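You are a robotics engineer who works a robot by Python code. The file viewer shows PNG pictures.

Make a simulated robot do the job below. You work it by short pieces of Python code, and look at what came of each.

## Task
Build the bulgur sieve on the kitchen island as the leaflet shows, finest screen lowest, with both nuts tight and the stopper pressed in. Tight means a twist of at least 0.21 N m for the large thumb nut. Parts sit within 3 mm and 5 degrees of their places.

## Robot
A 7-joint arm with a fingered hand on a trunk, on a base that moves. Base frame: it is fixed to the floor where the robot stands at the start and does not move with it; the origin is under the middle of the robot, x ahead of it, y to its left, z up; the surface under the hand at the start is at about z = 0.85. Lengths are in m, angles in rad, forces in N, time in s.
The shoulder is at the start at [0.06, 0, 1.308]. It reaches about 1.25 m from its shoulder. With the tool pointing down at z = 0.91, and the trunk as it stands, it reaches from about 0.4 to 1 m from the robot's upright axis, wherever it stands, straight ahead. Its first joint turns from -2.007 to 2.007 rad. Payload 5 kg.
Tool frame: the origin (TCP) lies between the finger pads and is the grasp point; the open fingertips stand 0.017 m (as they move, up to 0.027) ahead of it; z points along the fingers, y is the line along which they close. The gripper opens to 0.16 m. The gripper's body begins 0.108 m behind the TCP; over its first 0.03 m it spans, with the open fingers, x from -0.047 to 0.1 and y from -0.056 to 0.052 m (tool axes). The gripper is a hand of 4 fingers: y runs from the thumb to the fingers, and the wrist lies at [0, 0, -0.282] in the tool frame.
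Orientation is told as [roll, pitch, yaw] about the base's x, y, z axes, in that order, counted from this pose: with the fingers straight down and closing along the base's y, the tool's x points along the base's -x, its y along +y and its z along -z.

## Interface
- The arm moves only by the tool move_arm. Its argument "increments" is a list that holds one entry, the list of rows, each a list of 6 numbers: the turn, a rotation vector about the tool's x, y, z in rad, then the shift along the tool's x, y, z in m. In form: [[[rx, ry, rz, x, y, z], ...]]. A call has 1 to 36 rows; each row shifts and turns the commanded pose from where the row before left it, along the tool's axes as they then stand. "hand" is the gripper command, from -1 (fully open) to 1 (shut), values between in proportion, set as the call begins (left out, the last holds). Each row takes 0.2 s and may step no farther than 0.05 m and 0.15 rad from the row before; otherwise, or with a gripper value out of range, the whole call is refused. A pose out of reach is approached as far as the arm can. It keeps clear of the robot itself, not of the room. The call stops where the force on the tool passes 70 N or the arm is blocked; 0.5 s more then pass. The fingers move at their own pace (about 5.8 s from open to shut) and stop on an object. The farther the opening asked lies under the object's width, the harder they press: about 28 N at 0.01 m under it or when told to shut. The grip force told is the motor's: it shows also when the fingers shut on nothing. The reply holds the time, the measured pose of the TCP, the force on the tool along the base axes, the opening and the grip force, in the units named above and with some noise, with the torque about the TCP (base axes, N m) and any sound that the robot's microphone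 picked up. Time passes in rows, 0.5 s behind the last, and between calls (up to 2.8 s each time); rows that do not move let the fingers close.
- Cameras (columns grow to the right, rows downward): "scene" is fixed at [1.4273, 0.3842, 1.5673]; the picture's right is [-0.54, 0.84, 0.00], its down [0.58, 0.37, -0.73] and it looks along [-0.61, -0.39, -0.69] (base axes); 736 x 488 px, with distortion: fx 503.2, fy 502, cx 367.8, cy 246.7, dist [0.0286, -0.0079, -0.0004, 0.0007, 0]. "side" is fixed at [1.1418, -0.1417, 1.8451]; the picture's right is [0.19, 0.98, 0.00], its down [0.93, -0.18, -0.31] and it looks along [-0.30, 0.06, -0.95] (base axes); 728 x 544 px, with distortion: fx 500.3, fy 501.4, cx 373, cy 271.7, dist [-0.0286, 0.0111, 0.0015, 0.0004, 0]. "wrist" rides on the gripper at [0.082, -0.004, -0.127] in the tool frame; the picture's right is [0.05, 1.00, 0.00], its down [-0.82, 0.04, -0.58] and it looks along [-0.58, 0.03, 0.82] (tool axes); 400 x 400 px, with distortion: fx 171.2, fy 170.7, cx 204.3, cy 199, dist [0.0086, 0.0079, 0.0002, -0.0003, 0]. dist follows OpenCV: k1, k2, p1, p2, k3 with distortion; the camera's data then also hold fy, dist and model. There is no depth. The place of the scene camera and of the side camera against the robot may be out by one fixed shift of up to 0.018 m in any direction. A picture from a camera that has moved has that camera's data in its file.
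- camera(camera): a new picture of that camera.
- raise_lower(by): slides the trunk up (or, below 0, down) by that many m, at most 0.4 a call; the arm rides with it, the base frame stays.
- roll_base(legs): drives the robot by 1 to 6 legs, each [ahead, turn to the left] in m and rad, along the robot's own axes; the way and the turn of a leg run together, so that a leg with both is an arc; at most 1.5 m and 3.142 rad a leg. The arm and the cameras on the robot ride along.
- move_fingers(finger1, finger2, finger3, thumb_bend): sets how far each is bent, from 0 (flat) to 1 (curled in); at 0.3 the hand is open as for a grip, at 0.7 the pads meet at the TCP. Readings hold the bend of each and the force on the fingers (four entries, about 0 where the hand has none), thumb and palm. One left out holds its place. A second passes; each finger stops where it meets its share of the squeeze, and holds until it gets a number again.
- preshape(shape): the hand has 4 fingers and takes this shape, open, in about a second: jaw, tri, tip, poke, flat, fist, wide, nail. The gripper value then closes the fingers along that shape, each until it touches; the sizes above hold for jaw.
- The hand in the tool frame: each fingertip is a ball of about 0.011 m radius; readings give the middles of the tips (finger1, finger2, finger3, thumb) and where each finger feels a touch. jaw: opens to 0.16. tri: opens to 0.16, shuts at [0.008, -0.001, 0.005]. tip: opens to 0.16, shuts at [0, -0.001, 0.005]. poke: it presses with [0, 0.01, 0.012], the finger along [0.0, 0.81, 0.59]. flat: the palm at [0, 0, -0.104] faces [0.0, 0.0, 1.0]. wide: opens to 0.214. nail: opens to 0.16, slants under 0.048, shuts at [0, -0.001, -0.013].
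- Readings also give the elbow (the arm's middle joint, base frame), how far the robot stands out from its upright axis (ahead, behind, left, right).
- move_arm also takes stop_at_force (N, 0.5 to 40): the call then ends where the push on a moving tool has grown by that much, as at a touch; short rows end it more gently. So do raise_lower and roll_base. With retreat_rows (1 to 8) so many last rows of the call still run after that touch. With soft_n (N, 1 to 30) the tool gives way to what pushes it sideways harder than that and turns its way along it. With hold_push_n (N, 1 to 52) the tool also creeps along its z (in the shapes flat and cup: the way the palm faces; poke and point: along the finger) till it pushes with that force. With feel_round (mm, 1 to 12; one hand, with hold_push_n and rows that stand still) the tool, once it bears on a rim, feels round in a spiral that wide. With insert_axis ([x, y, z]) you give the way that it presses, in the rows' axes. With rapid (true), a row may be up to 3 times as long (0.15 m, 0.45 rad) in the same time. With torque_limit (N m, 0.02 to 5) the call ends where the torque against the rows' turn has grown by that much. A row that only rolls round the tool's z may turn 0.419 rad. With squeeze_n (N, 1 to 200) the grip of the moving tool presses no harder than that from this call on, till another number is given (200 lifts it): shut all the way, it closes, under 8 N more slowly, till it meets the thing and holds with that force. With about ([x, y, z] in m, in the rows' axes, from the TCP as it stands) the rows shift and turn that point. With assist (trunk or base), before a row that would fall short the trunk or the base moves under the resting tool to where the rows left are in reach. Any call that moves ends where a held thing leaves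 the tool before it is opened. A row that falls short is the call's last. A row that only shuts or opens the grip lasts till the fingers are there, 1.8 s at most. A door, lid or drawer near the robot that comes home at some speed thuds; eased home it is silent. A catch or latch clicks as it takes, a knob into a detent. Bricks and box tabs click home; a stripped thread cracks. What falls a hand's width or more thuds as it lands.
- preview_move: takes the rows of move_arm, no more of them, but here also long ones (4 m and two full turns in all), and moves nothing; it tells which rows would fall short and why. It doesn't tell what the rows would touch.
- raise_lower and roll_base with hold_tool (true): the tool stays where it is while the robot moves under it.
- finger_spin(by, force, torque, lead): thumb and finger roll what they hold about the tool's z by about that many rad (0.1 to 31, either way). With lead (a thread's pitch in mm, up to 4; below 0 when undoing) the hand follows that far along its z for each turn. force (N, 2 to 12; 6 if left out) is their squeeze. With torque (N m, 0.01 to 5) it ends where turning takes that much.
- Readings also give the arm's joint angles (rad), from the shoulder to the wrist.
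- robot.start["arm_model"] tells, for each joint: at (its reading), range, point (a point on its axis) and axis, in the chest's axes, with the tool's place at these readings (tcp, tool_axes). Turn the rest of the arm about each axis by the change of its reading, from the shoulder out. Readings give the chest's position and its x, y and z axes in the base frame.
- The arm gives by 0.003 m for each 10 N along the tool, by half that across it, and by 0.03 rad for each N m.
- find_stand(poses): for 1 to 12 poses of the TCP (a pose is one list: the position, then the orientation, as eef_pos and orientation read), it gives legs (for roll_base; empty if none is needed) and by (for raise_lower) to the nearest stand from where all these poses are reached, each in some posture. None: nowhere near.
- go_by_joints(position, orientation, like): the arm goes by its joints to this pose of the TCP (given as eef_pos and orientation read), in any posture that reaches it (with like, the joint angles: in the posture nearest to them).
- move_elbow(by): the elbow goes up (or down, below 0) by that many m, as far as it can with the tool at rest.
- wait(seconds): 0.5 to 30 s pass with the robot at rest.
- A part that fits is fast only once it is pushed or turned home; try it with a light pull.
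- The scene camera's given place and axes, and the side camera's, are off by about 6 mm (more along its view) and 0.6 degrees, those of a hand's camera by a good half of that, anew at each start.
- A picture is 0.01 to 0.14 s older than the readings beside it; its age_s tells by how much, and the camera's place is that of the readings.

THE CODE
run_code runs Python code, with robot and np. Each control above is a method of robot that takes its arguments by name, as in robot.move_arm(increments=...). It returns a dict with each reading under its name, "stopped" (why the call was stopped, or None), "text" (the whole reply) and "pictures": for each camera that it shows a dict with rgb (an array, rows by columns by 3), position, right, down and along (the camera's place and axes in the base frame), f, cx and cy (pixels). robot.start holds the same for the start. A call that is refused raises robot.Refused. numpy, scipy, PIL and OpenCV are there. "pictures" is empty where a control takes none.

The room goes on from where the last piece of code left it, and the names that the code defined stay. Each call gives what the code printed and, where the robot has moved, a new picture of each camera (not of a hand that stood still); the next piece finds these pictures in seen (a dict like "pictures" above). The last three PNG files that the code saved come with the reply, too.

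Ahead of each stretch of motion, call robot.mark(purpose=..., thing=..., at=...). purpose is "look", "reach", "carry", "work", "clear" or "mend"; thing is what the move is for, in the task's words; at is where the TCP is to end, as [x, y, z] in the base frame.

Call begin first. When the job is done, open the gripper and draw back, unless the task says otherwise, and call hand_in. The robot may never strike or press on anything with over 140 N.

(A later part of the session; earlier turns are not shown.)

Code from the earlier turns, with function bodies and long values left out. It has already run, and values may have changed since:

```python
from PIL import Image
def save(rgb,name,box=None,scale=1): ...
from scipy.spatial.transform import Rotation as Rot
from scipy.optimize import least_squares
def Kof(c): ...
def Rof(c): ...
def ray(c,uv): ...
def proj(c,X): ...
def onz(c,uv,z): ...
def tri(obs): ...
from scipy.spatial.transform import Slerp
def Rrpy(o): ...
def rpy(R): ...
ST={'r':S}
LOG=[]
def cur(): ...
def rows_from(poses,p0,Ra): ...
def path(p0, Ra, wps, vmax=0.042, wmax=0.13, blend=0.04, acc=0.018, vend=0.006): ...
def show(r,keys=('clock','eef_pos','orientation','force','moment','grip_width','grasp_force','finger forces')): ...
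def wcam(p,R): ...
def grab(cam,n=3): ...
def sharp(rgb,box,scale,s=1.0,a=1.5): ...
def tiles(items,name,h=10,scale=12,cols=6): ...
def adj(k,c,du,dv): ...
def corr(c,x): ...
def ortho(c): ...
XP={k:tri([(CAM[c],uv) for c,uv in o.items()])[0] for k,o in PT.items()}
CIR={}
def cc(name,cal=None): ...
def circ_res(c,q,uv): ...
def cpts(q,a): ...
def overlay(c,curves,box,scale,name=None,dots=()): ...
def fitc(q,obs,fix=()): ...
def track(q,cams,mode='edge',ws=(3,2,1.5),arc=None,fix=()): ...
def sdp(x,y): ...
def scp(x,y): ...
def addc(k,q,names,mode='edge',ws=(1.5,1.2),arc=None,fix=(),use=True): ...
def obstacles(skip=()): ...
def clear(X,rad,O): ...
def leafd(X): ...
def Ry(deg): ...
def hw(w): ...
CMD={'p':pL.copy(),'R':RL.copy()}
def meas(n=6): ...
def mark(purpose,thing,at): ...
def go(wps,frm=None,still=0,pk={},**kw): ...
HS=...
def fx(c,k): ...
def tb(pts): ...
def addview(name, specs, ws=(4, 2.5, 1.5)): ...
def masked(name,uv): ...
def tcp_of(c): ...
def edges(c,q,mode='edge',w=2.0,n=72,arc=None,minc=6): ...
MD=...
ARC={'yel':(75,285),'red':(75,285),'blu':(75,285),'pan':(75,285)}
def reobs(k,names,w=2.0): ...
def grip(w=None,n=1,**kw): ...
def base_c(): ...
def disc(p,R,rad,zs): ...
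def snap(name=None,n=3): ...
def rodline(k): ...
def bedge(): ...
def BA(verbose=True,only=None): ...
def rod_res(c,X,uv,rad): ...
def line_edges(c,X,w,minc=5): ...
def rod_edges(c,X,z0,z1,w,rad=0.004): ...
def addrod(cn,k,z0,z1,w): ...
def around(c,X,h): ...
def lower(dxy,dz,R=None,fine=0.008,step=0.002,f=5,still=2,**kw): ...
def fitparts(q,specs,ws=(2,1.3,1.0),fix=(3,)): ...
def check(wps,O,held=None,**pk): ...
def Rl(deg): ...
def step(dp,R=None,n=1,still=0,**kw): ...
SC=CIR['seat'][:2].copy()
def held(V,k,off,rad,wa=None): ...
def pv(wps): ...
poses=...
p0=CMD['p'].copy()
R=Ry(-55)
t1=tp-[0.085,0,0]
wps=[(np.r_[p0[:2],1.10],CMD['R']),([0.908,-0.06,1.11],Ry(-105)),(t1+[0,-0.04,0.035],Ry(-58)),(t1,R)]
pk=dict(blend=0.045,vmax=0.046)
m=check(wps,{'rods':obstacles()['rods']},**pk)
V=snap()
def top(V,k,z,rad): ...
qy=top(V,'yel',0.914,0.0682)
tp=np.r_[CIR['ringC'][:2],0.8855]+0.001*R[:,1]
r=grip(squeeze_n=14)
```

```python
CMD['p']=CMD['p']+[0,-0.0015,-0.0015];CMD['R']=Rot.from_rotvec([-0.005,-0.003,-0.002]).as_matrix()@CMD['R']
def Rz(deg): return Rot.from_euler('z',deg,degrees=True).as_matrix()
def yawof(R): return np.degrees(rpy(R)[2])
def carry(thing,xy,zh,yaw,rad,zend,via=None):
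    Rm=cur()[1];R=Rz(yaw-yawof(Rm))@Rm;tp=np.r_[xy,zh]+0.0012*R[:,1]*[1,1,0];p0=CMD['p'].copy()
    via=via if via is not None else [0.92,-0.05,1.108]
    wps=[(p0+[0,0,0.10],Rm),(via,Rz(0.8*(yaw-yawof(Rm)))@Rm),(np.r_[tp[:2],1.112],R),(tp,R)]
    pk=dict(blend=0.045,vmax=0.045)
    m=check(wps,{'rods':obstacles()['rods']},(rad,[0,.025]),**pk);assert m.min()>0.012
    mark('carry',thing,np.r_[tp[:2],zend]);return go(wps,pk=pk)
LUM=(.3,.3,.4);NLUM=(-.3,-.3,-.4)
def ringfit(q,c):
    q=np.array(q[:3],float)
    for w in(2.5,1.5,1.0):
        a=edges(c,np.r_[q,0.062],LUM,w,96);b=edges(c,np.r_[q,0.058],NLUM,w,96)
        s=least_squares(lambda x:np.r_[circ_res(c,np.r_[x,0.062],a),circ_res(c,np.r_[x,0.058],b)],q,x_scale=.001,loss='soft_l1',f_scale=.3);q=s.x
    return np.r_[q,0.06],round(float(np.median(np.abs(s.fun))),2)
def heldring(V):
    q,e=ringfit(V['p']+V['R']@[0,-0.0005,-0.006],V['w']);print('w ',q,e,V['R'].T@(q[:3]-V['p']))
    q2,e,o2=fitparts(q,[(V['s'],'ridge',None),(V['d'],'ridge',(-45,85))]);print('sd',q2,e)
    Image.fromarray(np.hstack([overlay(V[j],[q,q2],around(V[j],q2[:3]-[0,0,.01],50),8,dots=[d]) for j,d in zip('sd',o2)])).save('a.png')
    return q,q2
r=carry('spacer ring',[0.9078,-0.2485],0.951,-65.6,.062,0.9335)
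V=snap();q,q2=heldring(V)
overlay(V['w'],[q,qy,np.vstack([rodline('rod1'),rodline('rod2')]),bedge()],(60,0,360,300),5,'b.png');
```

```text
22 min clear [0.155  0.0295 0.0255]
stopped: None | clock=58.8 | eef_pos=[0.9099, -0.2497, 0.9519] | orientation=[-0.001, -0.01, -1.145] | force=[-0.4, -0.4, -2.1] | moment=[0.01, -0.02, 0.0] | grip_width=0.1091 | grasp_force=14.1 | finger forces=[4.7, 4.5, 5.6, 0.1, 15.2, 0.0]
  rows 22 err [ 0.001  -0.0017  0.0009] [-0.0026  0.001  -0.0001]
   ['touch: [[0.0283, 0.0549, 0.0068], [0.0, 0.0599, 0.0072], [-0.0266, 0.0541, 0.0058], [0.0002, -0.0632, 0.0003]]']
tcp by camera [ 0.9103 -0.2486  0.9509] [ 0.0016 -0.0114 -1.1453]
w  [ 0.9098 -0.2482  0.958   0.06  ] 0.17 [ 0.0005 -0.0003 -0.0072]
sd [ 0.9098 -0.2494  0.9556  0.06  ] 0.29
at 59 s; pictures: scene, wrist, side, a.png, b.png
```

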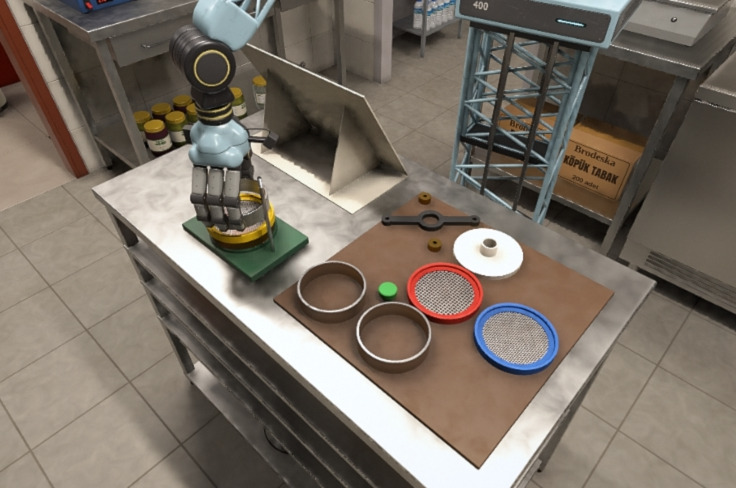

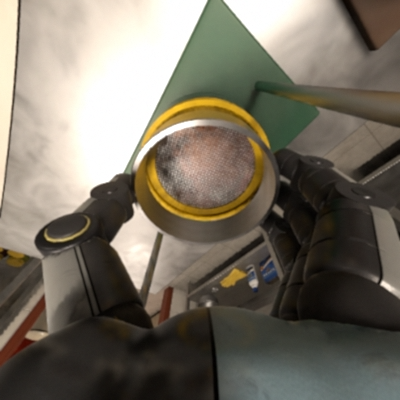

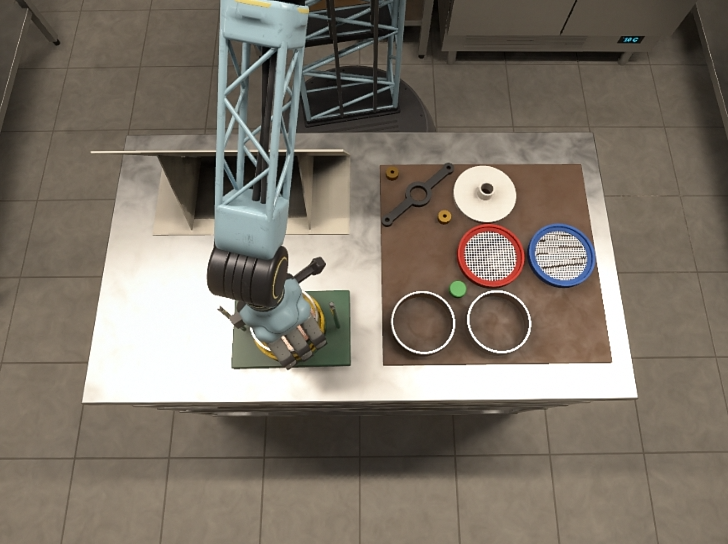

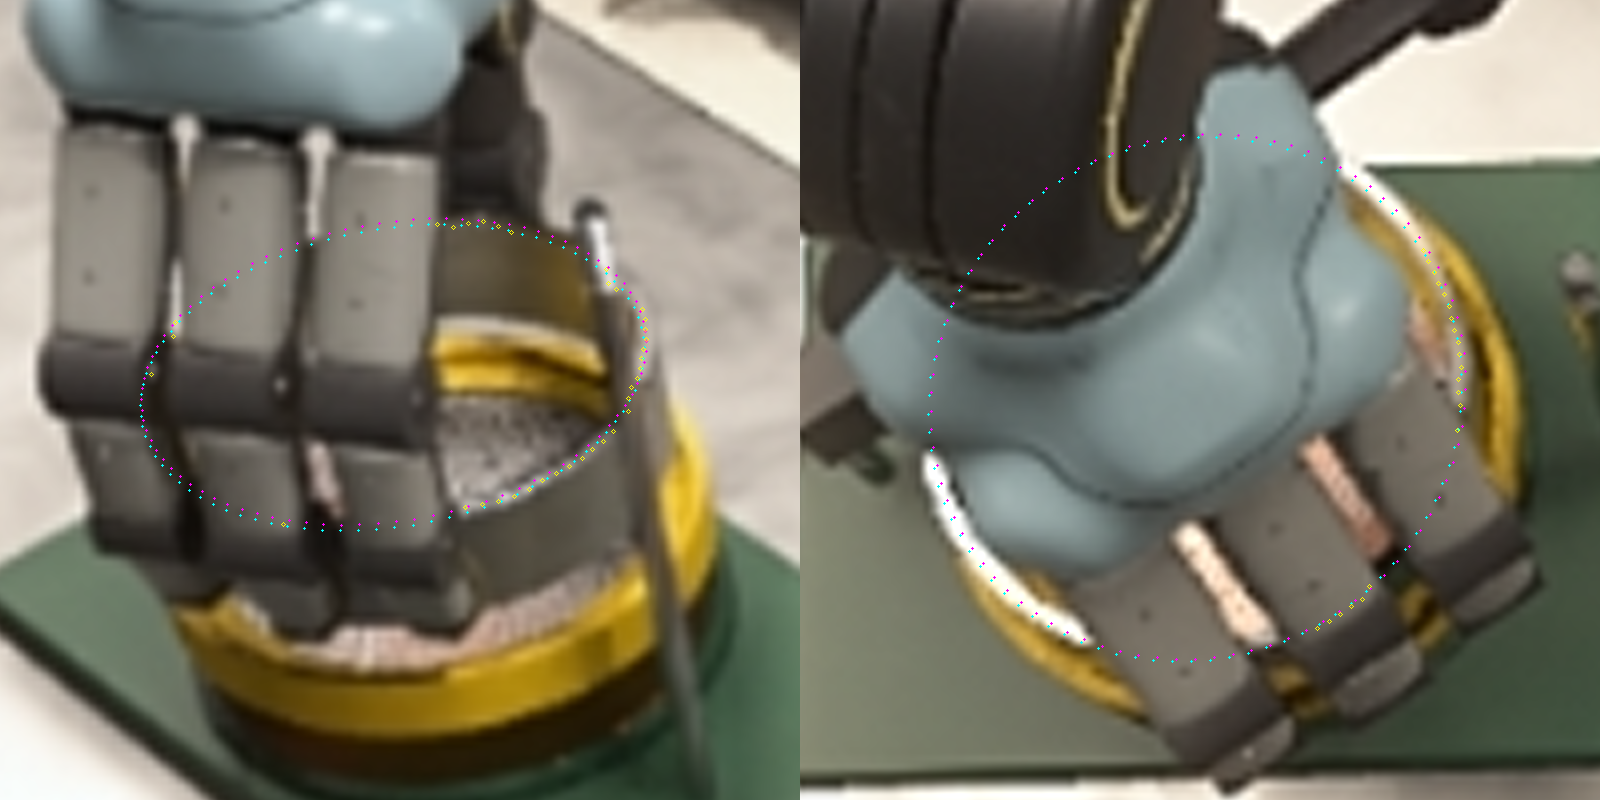

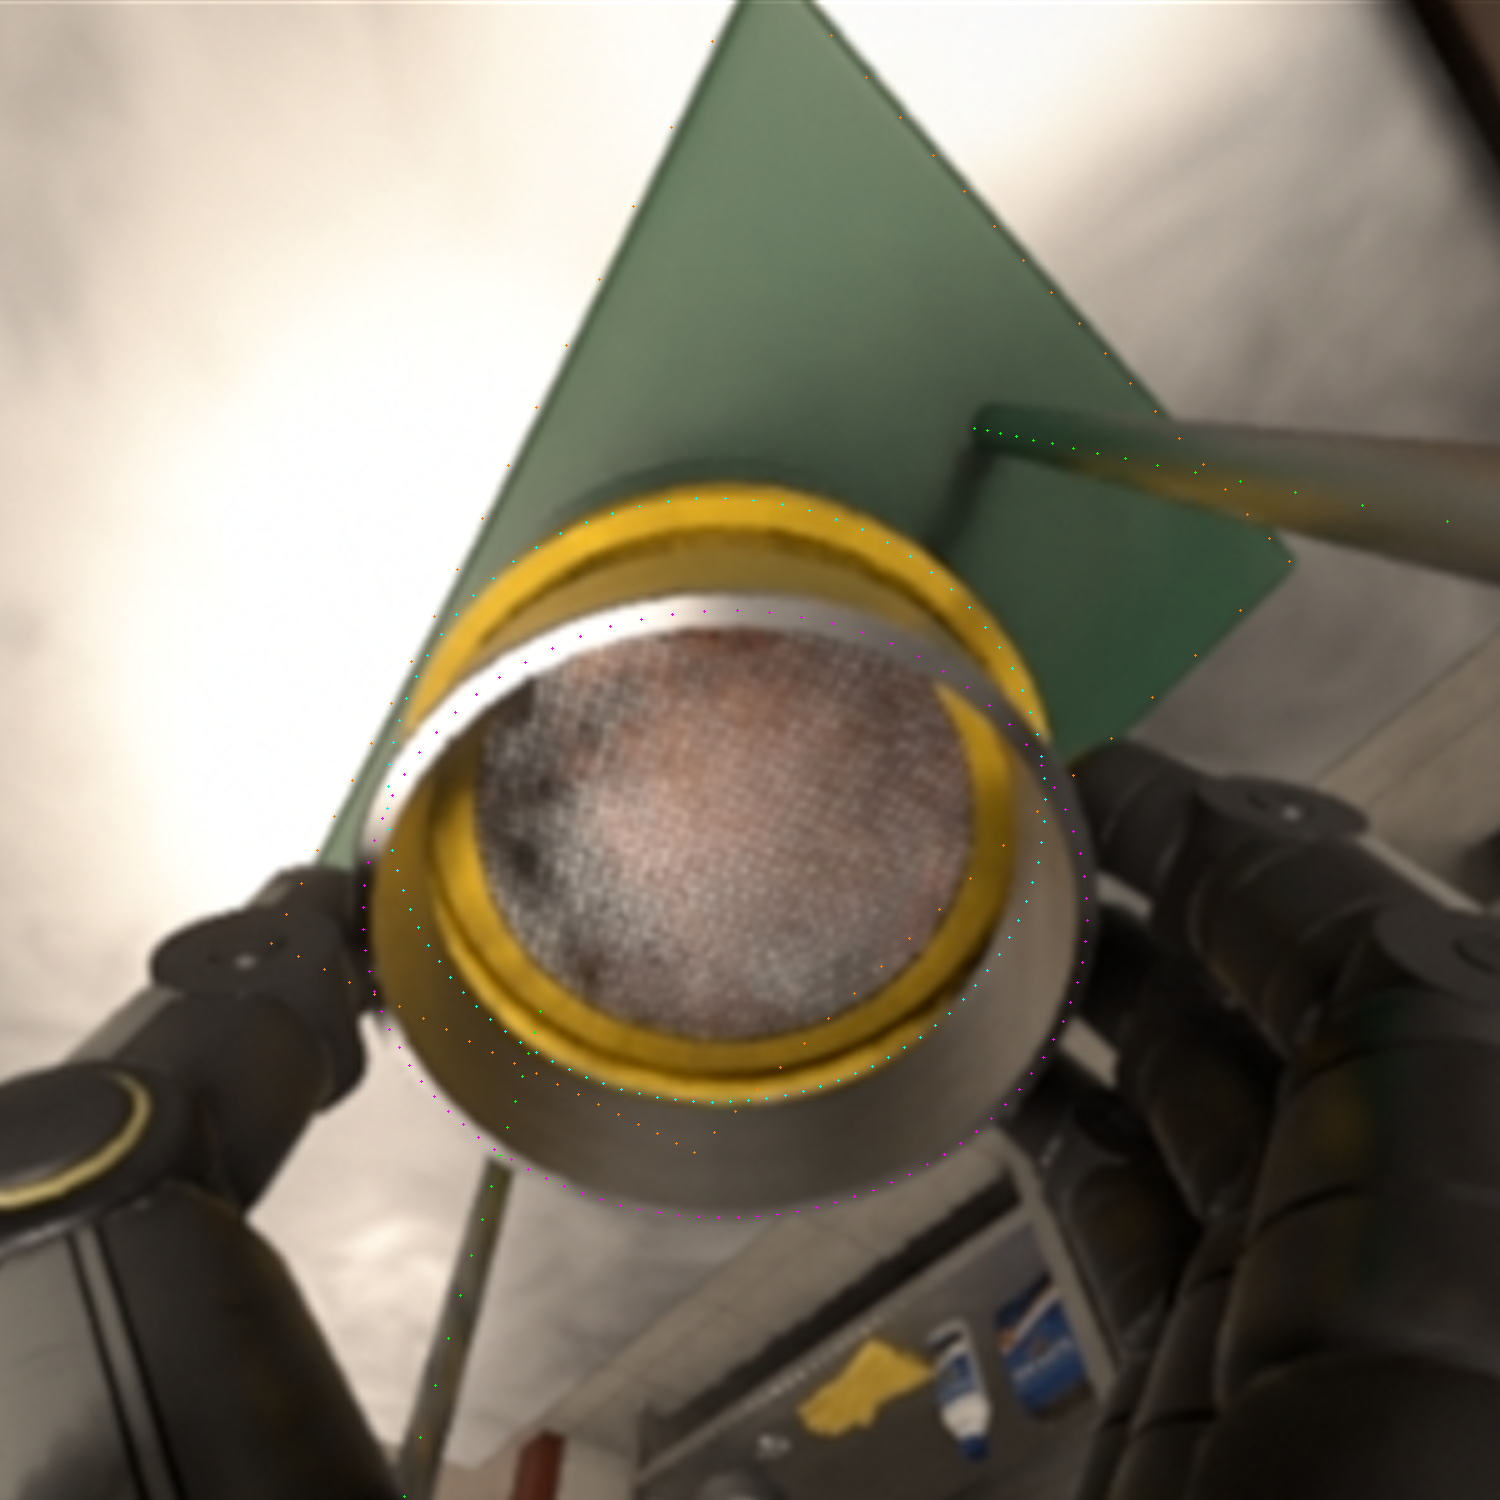

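```python
r=lower([-0.0019,0.0006],0.022,fine=0.014,f=5)
V=snap();q,q2=heldring(V)
overlay(V['w'],[q,qy,np.vstack([rodline('rod1'),rodline('rod2')]),bedge()],(60,0,360,300),5,'b.png');
```

```text
stopped: stopped in row 9: the force on the tool changed by as much as was asked; the commanded pose now lies on the row's line, as far along as the tool got | clock=61.0 | eef_pos=[0.9081, -0.2488, 0.9354] | orientation=[-0.001, -0.01, -1.145] | force=[0.1, 0.9, -1.2] | moment=[-0.02, -0.04, -0.03] | grip_width=0.1087 | grasp_force=14.0 | finger forces=[4.9, 4.6, 6.2, 0.0, 15.6, 0.0]
   ['touch: [[0.0283, 0.0541, 0.0062], [0.0006, 0.0602, 0.0074], [-0.0267, 0.0544, 0.0064], [-0.0002, -0.0624, 0.0013]]', "stopped in row 9: the force on the tool changed by as much as was asked; the commanded pose now lies on the row's line, as far along as the tool got"]
  err [ 0.0011 -0.0014  0.0064]
tcp by camera [ 0.909  -0.2489  0.9359] [ 0.0037 -0.0102 -1.1438]
w  [ 0.9085 -0.2486  0.9429  0.06  ] 0.17 [ 0.0004 -0.0003 -0.007 ]
sd [ 0.9083 -0.2487  0.9411  0.06  ] 0.37
at 61 s; pictures: scene, wrist, side, a.png, b.png
```

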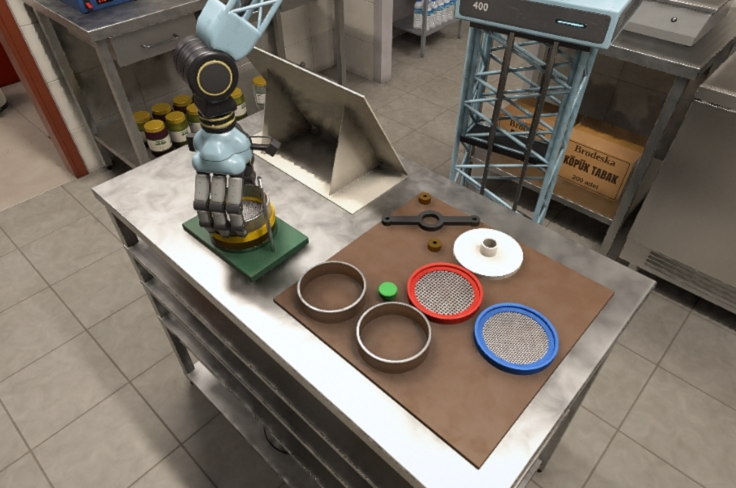

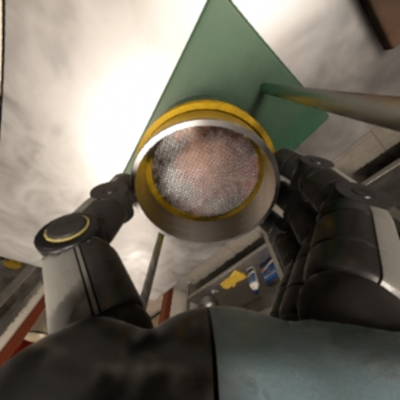

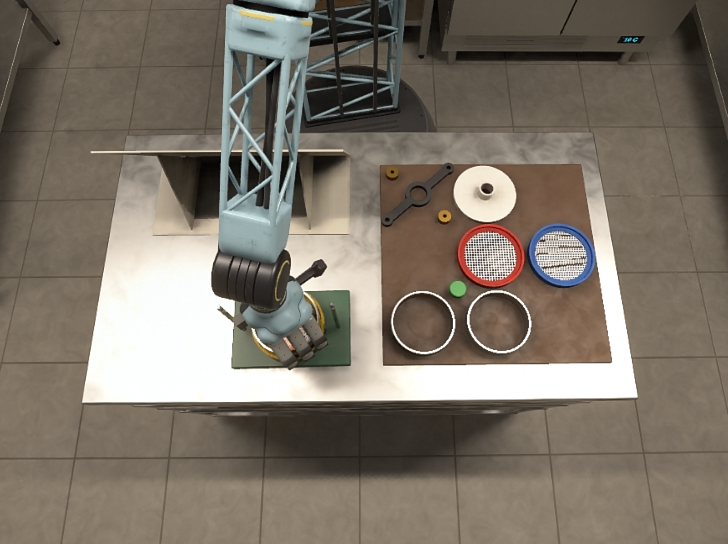

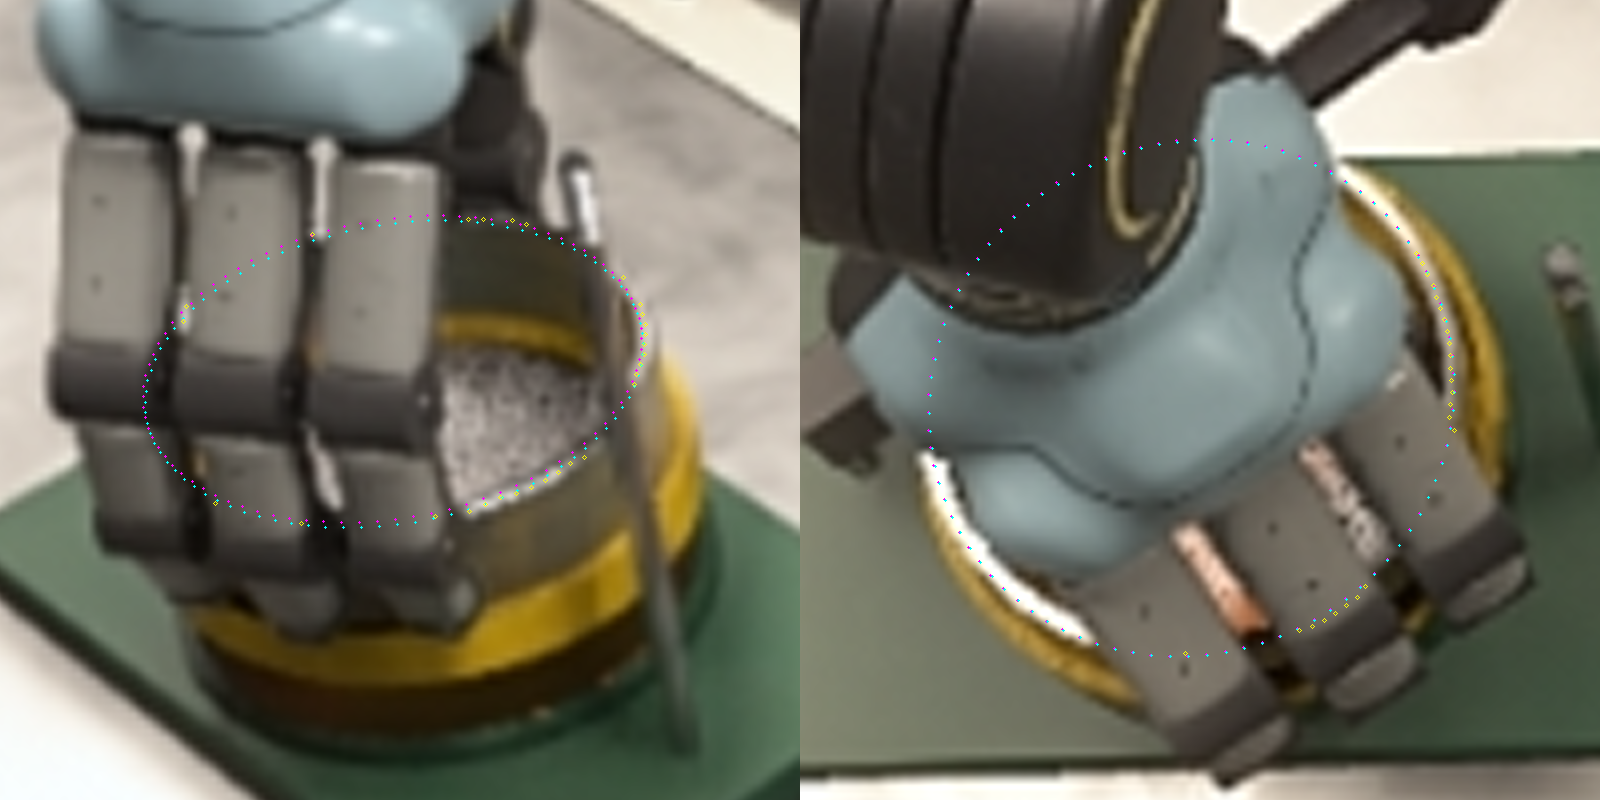

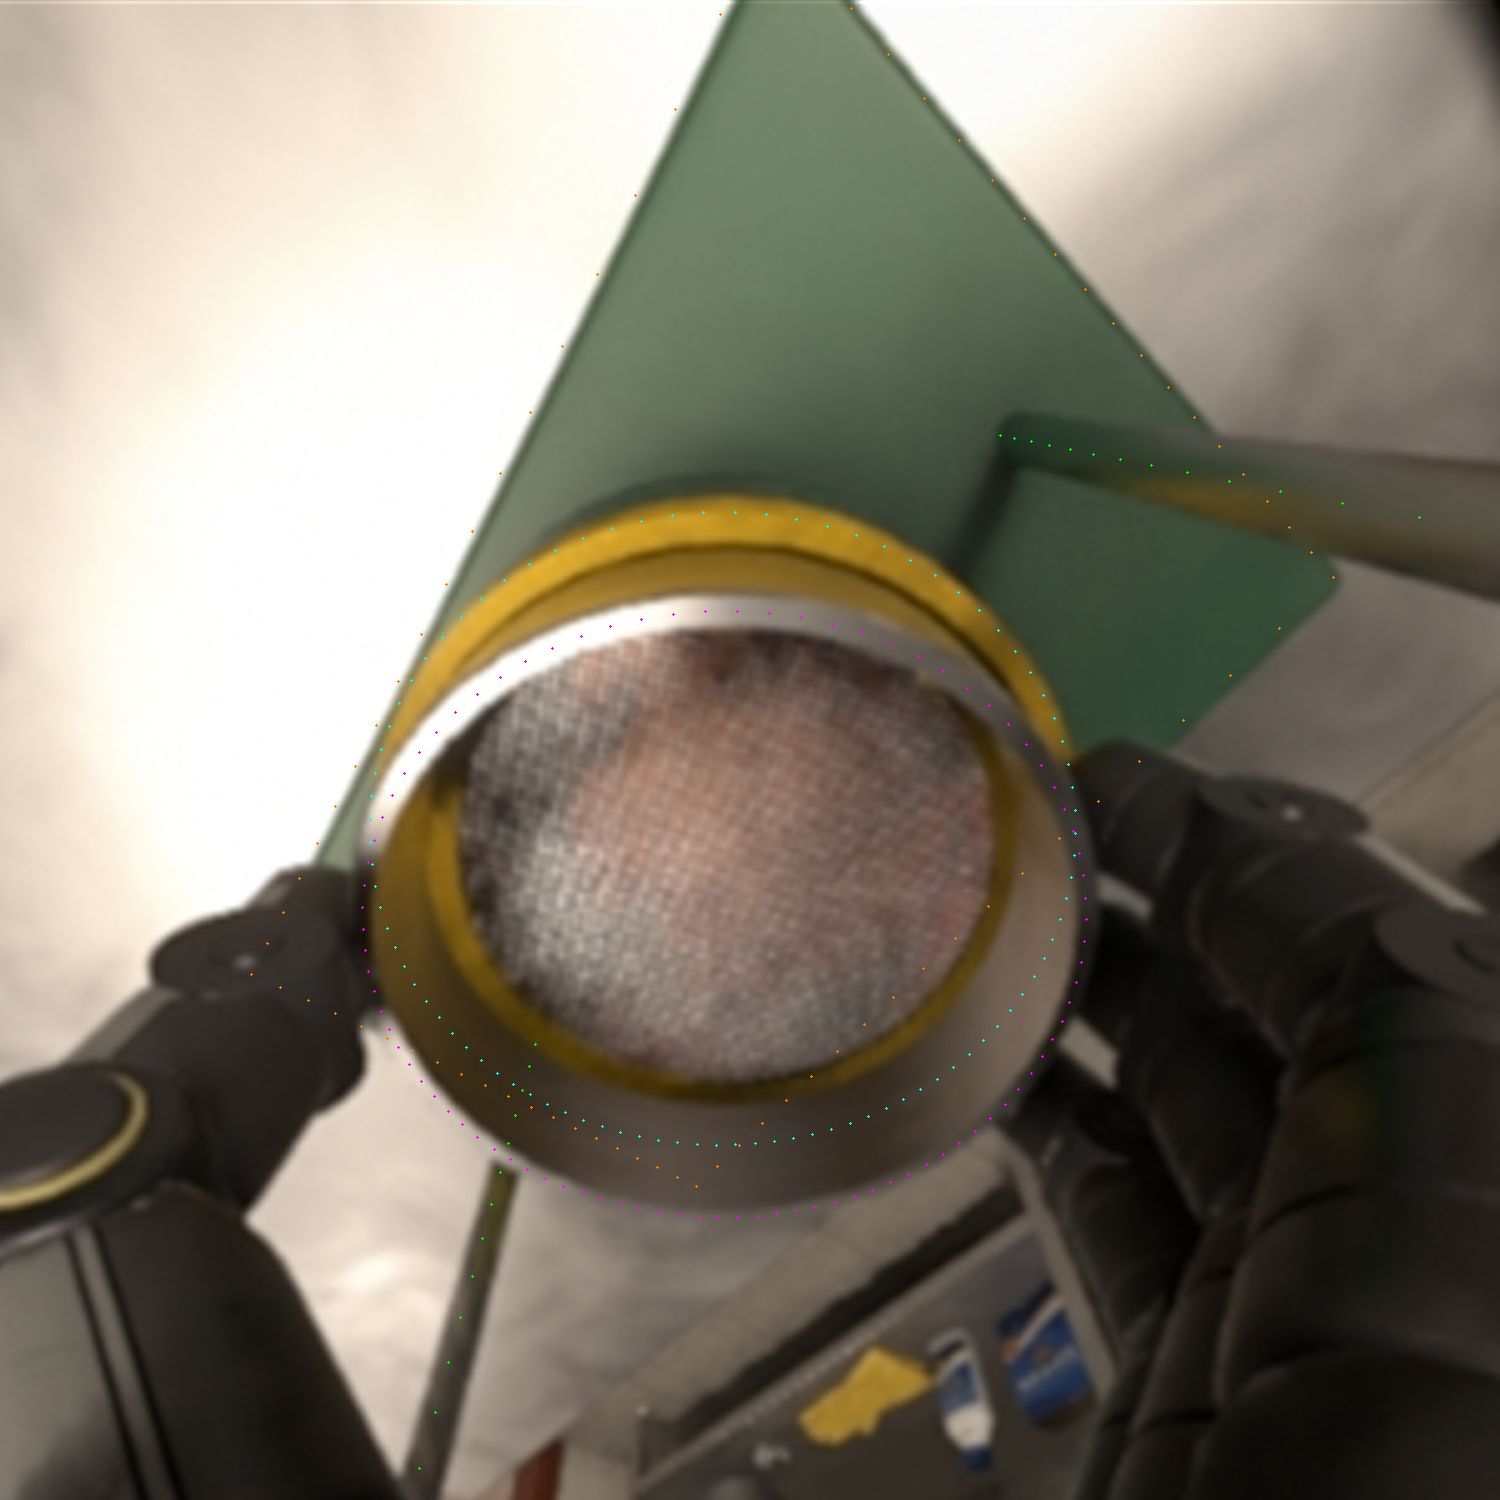

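```python
def depart(thing,nxt,tp,R,w,via=None,zup=1.10):
    mark('clear',thing,np.r_[CMD['p'][:2],zup])
    r=grip(w)
    p0=CMD['p'].copy();sl=Slerp([0,1],Rot.from_matrix(np.array([CMD['R'],R])))
    via=via if via is not None else np.r_[p0[:2]+(tp[:2]-p0[:2])/np.linalg.norm(tp[:2]-p0[:2])*0.17,1.105]
    wps=[(np.r_[p0[:2],zup],CMD['R']),(via,sl(0.35).as_matrix()),(tp+[0,0,0.04],R),(tp,R)]
    pk=dict(blend=0.045,vmax=0.046)
    m=check(wps,{'rods':obstacles()['rods']},**pk);assert m.min()>0.015
    mark('reach',nxt,tp);return go(wps,pk=pk)
R=Rl(-110);tp=np.r_[CIR['blu'][:2],0.905]+0.001*R[:,1]
print(clear(tp-[0,0,0.028]+HS@R.T,.012,obstacles(['pan','yel','ringC','blu'])))
r=depart('spacer ring','blue screen',tp,R,0.151)
V=snap();MD['ring']='ridge'
qr=top(V,'ring',0.941,0.06)
q,e,o=fitparts(CIR['blu'],[(V['w'],MD['blu'],(60,300))]);print(q,e,CIR['blu'],V['R'].T@(q[:3]-V['p']))
```

```text
(0.0419, 'ringB')
stopped: None | clock=62.8 | eef_pos=[0.907, -0.2492, 0.9361] | orientation=[0.001, -0.012, -1.145] | force=[0.1, 0.2, 1.1] | moment=[-0.01, 0.0, 0.05] | grip_width=0.1506 | grasp_force=0.0 | finger forces=[0.0, 0.0, 0.1, 0.1, 0.0, 0.1]
  tips [[0.0296, 0.0864, 0.0064], [-0.0003, 0.087, 0.0052], [-0.0302, 0.0857, 0.0064], [-0.0001, -0.0885, 0.0037]] [0.32, 0.32, 0.32, 0.33]
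   ['mean force: [0.09, 0.05, -0.33]']
21 min clear [0.12   0.0279]
stopped: None | clock=67.5 | eef_pos=[0.8581, 0.3188, 0.9055] | orientation=[0.015, -0.006, -1.919] | force=[0.5, 0.3, -0.1] | moment=[0.01, 0.01, 0.0] | grip_width=0.1505 | grasp_force=0.1 | finger forces=[0.0, 0.0, 0.0, 0.0, 0.0, 0.0]
  rows 21 err [ 0.0014 -0.0013  0.0005] [-0.007  -0.0017  0.0009]
tcp by camera [0.8587 0.3191 0.9056] [ 0.0168 -0.0057 -1.9203]
stack top ring [ 0.9067 -0.2486  0.9395  0.06  ] 0.1 off [-0.0004 -0.0005]
[0.8482 0.3121 0.863  0.0683] 0.28 [0.8558 0.3204 0.8745 0.0683] [-0.0099 -0.0082  0.0425]
at 68 s; pictures: scene, wrist, side, b.png
```

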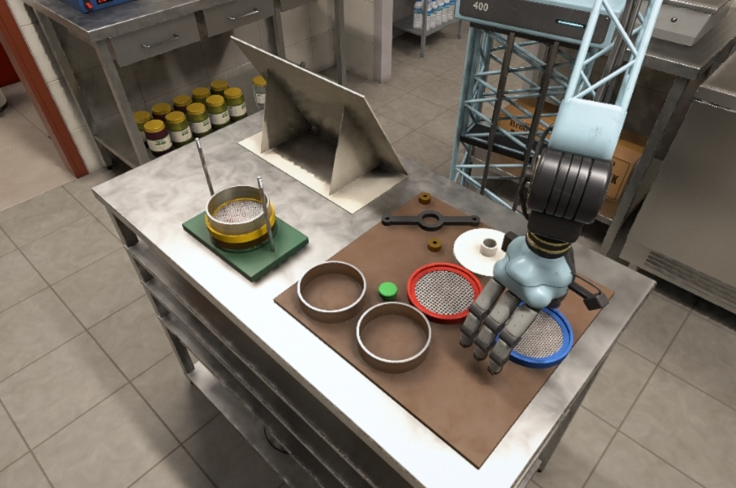

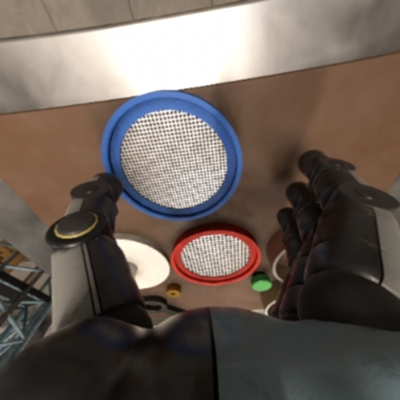

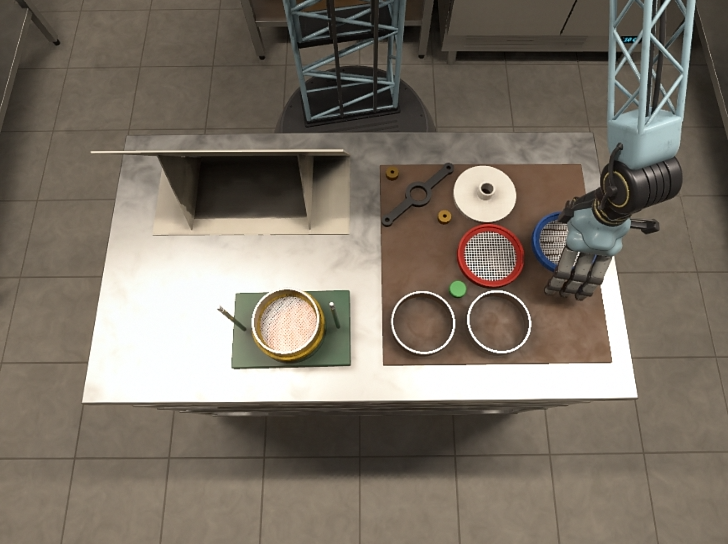

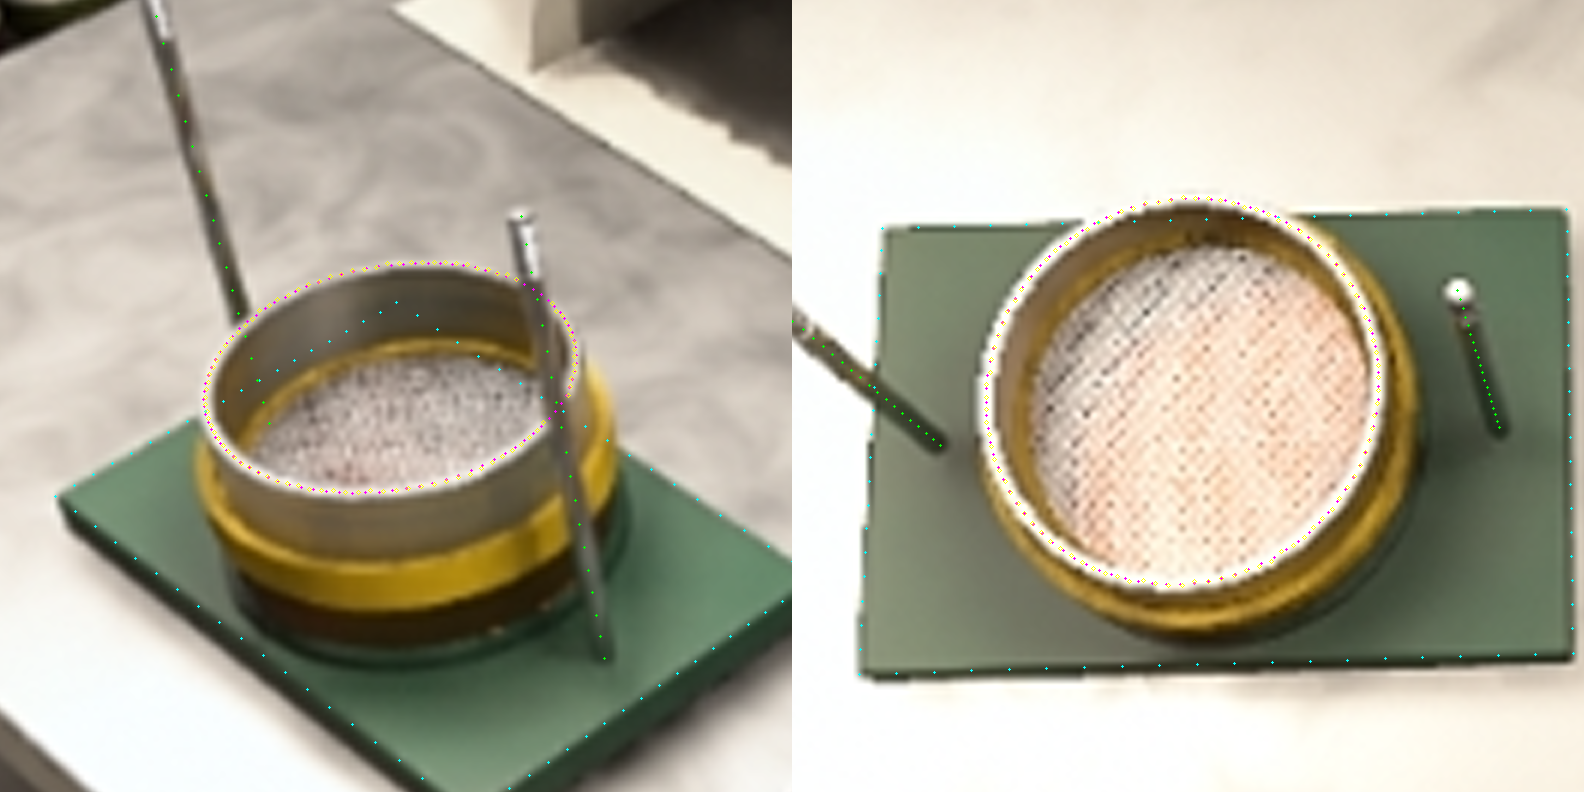

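```python
print(LOG[-1]['text'])
X=onz(V['w'],(172,160),0.875)[0]
q,e,o=fitparts(np.r_[X,0.0683],[(V['w'],MD['blu'],None)],ws=(10,6,3,1.5,1));print('blue',q,e,CIR['blu'])
qb,e,o=fitparts(q,[(V['w'],MD['blu'],(60,300))]);print('blue',qb,e)
for k in('red','lid','ringA','ringB','stopc'):
    q_,e,o=fitparts(CIR[k],[(V['d'],MD[k],ARC.get(k))],fix=(2,3));print(k,(q_-CIR[k])[:2],e)
overlay(V['w'],[qb,CIR['blu'],CIR['red']],(40,40,360,320),4,'a.png')
Image.fromarray(np.hstack([overlay(V[j],[qb,CIR['blu']],around(V[j],qb,75),5) for j in 'sd'])).save('b.png')
p0=np.array(LOG[-2]['eef_pos']);Ra=Rrpy(LOG[-2]['orientation'])
via=np.r_[p0[:2]+(tp[:2]-p0[:2])/np.linalg.norm(tp[:2]-p0[:2])*0.17,1.105]
for p_,R_ in path(p0,Ra,[(np.r_[p0[:2],1.1],Ra),(via,Ry(-81)),(tp+[0,0,0.04],R),(tp,R)],blend=0.045,vmax=0.046)[-8:]: print(p_,yawof(R_))
```

```text
clock: 67.5
eef_pos: [0.8581, 0.3188, 0.9055]
orientation: [0.015, -0.006, -1.919]
force: [0.5, 0.3, -0.1]
moment: [0.01, 0.01, 0.0]
grip_width: 0.1505
grasp_force: 0.1
shape: jaw
bend: [0.32, 0.33, 0.32, 0.33]
finger forces: [0.0, 0.0, 0.0, 0.0, 0.0, 0.0]
fingertips: [[0.0296, 0.0864, 0.0064], [0.0001, 0.0861, 0.0061], [-0.0302, 0.0857, 0.0064], [-0.0001, -0.0885, 0.0037]]
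joint angles: [-0.611, 1.075, -0.297, 1.408, 0.386, 0.707, 0.517]
elbow: [0.5287, 0.2505, 1.5069]
joints allow a turn about the tool's z of: [2.967, -4.363]
trunk travel left (down, up): [-0.662, 0.328]
robot x, y, heading: [0.0854, 0.0011, 0.001]
stands out: [0.881, 0.31, 0.426, 0.35]
chest position: [0.0858, 0.0004, 1.3075]
chest axes: [[1.0, -0.0001, -0.0001], [0.0001, 1.0, -0.0002], [0.0001, 0.0002, 1.0]]
blue [0.8306 0.3431 0.8575 0.0683] 0.28 [0.8558 0.3204 0.8745 0.0683]
blue [0.8314 0.3438 0.8585 0.0683] 0.42
red [ 0.0001 -0.0001] 0.09
lid [ 0.0001 -0.0002] 0.09
ringA [ 0.     -0.0003] 0.1
ringB [ 0.     -0.0001] 0.1
stopc [-0.      0.0001] 0.1
[0.872  0.147  1.0143] -97.44851189002091
[0.8684 0.1877 0.998 ] -100.39816091815939
[0.8648 0.2283 0.9817] -103.34780354602442
[0.8612 0.269  0.9654] -106.2974360532128
[0.8578 0.3072 0.9496] -109.10598653658933
[0.8567 0.3199 0.9284] -109.99999999999997
[0.8567 0.3201 0.9107] -109.99999999999997
[0.8567 0.3201 0.905 ] -109.99999999999997
at 68 s; pictures: a.png, b.png
```

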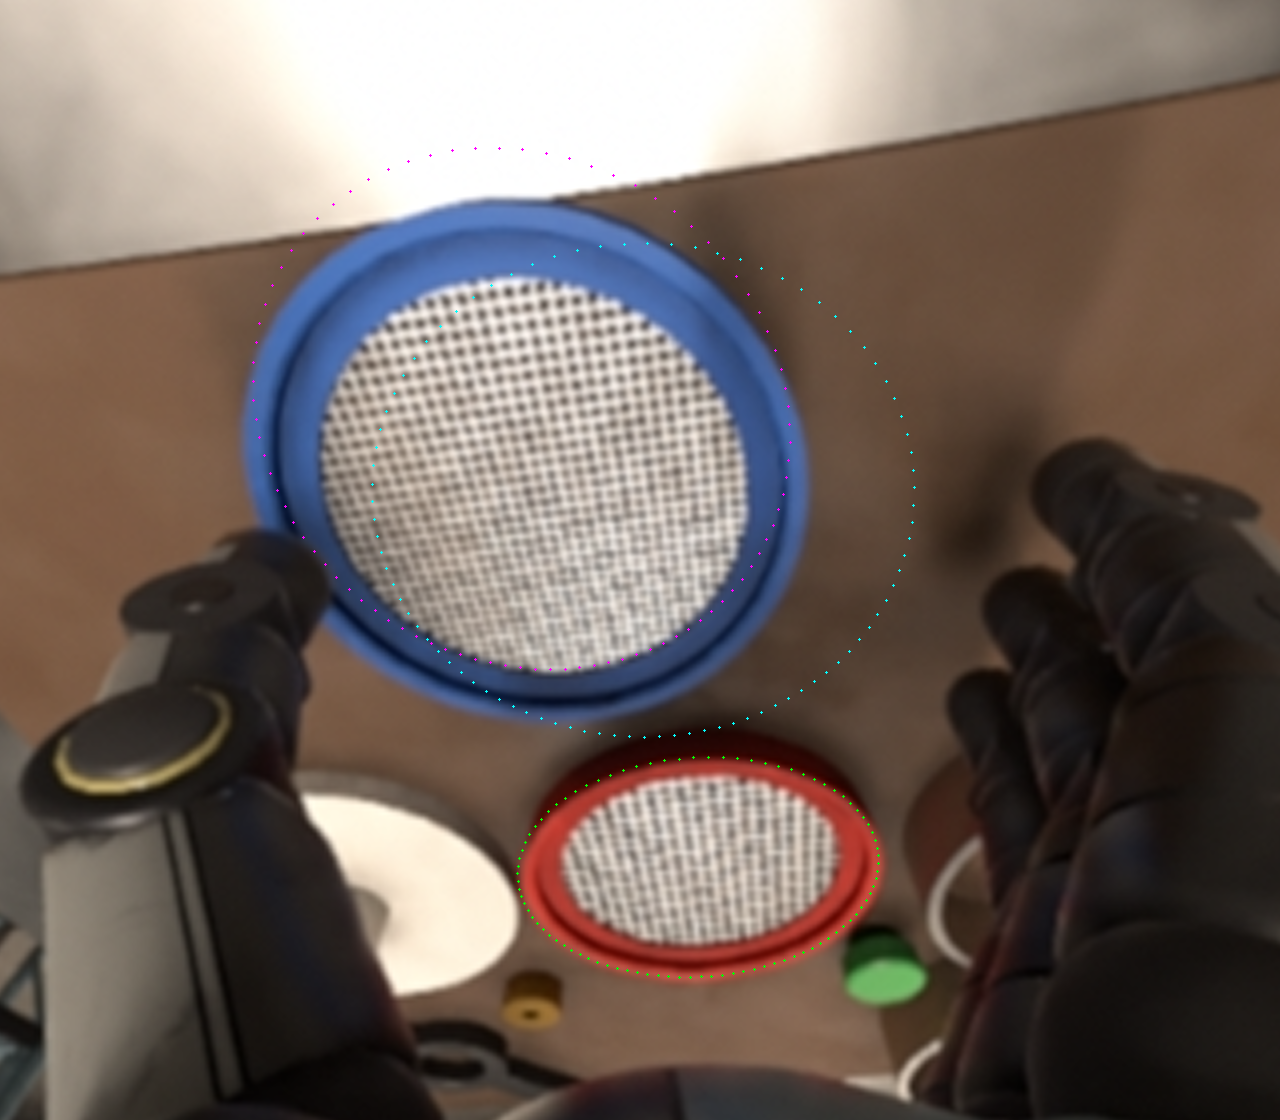

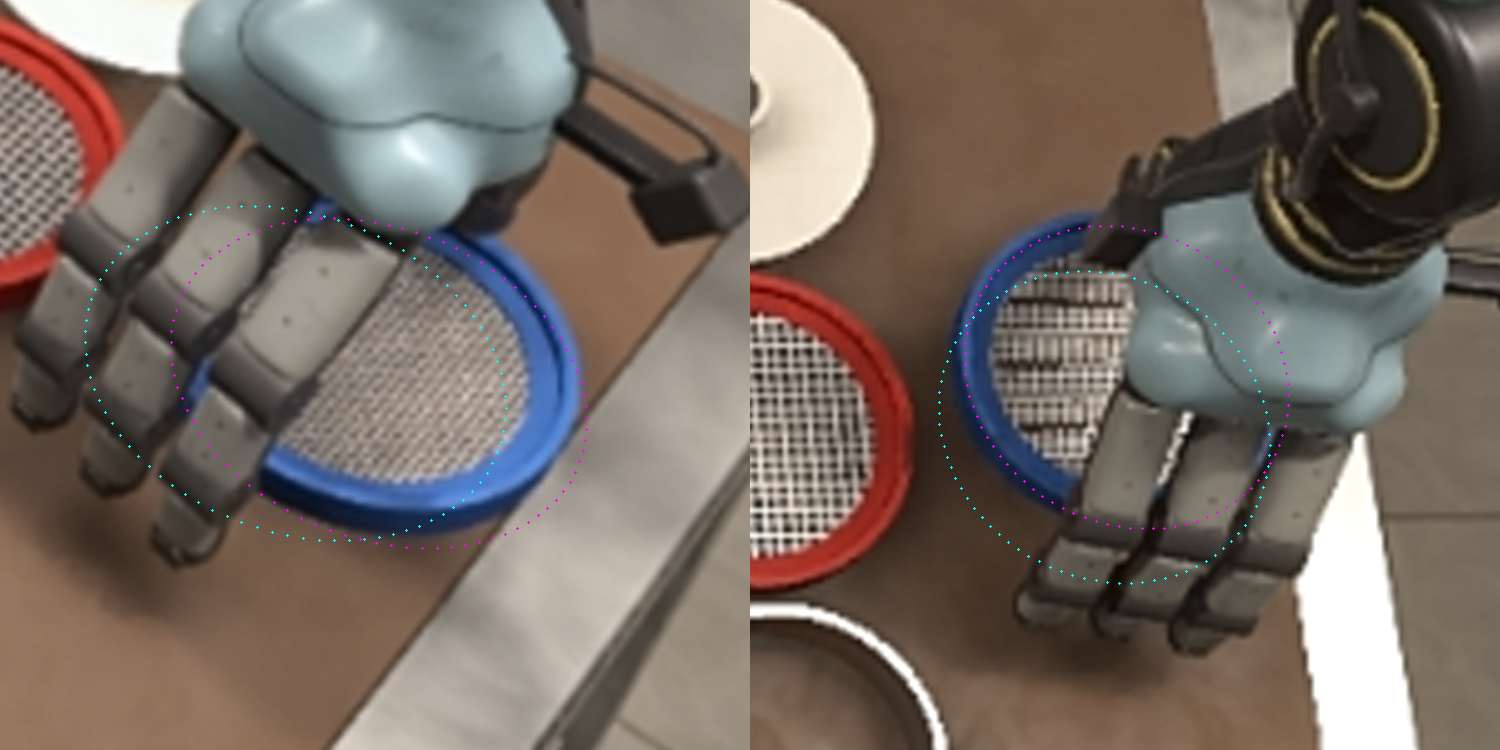

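```python
pts=np.array([[40+245/4,40+420/4],[40+808/4,40+480/4],[40+550/4,40+720/4],[40+500/4,40+202/4]])
q0,_=fitc([0.83,0.335,0.875,0.0683],[(V['w'],pts)],fix=(2,3))
qb,e,o=fitparts(q0,[(V['w'],MD['blu'],(50,310))]);print('blue w',qb,e)
qb2,e,o=fitparts(qb,[(V['s'],MD['blu'],(60,130)),(V['d'],MD['blu'],None)],fix=(2,3));print('blue sd',qb2,e)
overlay(V['w'],[qb,qb2],(40,40,360,320),4,'a.png');
```

```text
blue w [0.8314 0.3353 0.8751 0.0683] 0.09
blue sd [0.8307 0.3368 0.8751 0.0683] 0.09
at 68 s; pictures: a.png
```

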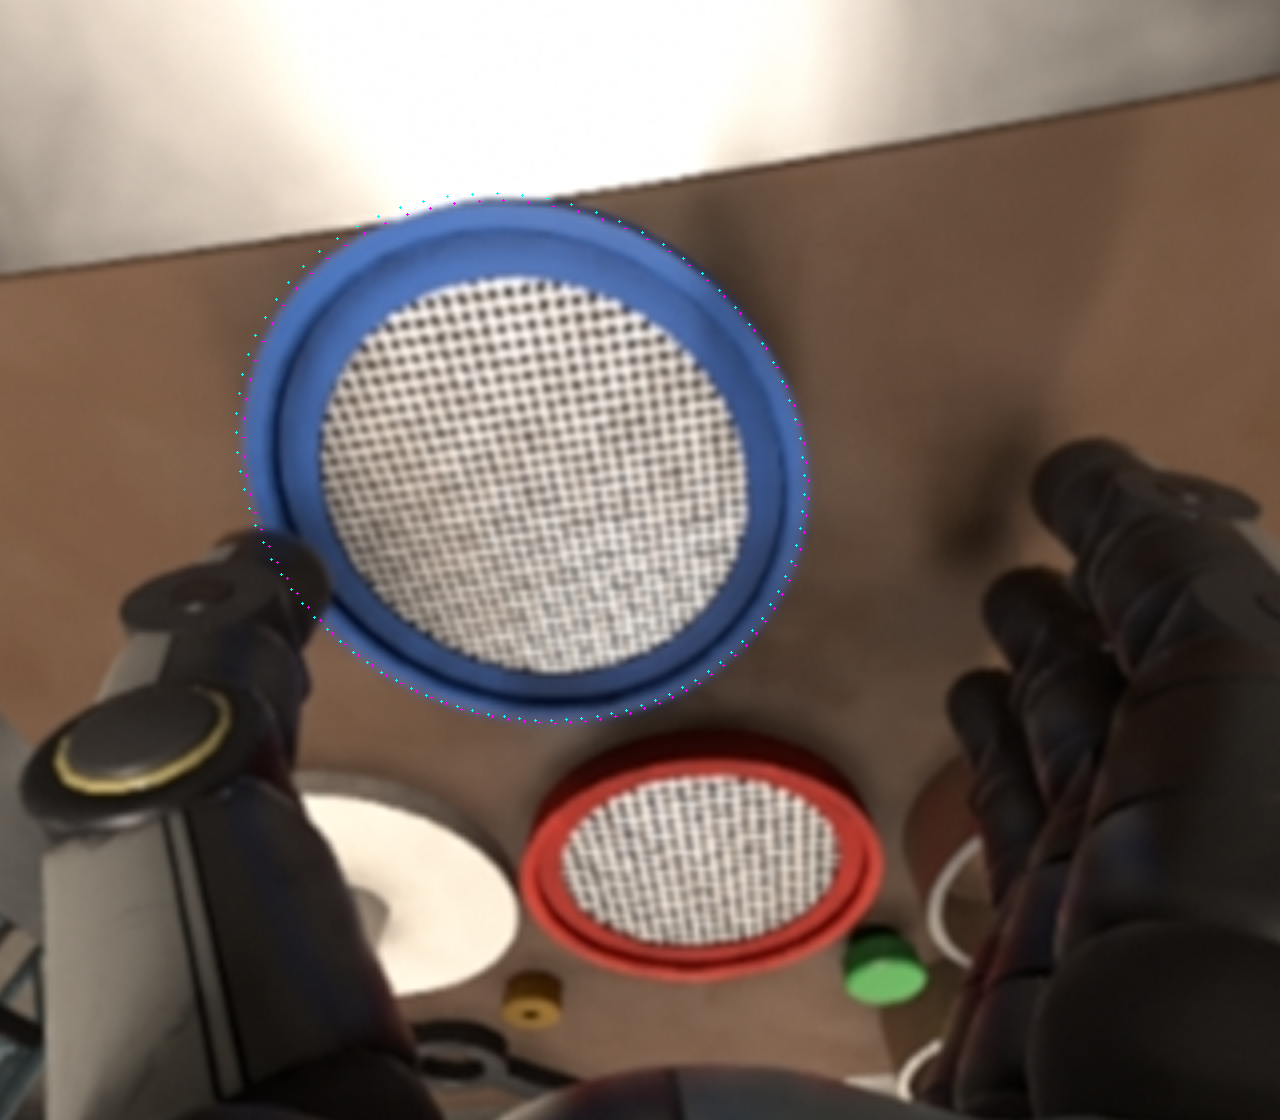

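```python
BLU=np.array([0.8311,0.336,0.875,0.0683])
pm=(V['p']+cur()[0])/2
d=np.r_[BLU[:2],0.878]+0.001*R[:,1]*[1,1,0]-pm
mark('reach','blue screen',pm+d)
p0=CMD['p'].copy()
r=go([(p0+d*[1,1,0.05],None),(p0+d,None)],pk=dict(vmax=0.01,acc=0.006,vend=0.002,blend=0.008));print(r['text'].count('touch'))
V=snap()
q,e,o=fitparts(BLU,[(V['w'],MD['blu'],(50,310))]);off=V['R'].T@(q[:3]-V['p']);print(q,e,off)
if e<0.25 and np.linalg.norm(off[:2])<0.004 and max(r['finger forces'])<4: r=grip(squeeze_n=14)
```

```text
stopped: None | clock=69.6 | eef_pos=[0.8307, 0.337, 0.8772] | orientation=[0.015, -0.006, -1.919] | force=[0.2, -0.2, 1.3] | moment=[-0.01, 0.12, 0.04] | grip_width=0.1505 | grasp_force=0.1 | finger forces=[0.0, 0.0, 0.0, 0.1, 0.9, 0.0]
  rows 8 err [ 0.0004  0.0002 -0.0003] [-0.007  -0.0017  0.0009]
   ['touch: [-, -, -, [-0.0007, -0.0889, 0.0155]]']
1
tcp by camera [0.8314 0.3369 0.8761] [ 0.0154 -0.005  -1.9208]
[0.8307 0.3371 0.8741 0.0683] 0.09 [-0.     -0.0007  0.002 ]
stopped: None | clock=71.6 | eef_pos=[0.8306, 0.3374, 0.8775] | orientation=[0.011, -0.003, -1.921] | force=[-0.2, 0.2, 2.1] | moment=[0.01, 0.0, 0.0] | grip_width=0.122 | grasp_force=13.6 | finger forces=[5.7, 4.6, 4.8, 0.1, 15.2, 0.0]
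  tips [[0.0302, 0.0679, 0.0055], [0.0004, 0.0732, 0.0056], [-0.0302, 0.0685, 0.0057], [0.0, -0.0779, 0.0034]] [0.41, 0.38, 0.41, 0.39]
   ['mean force: [-0.11, -0.35, 1.34]', 'touch: [[0.0281, 0.0618, 0.0079], [0.0003, 0.0659, 0.0064], [-0.0274, 0.0591, 0.006], [-0.0002, -0.0692, 0.0027]]']
at 72 s; pictures: scene, wrist, side
```

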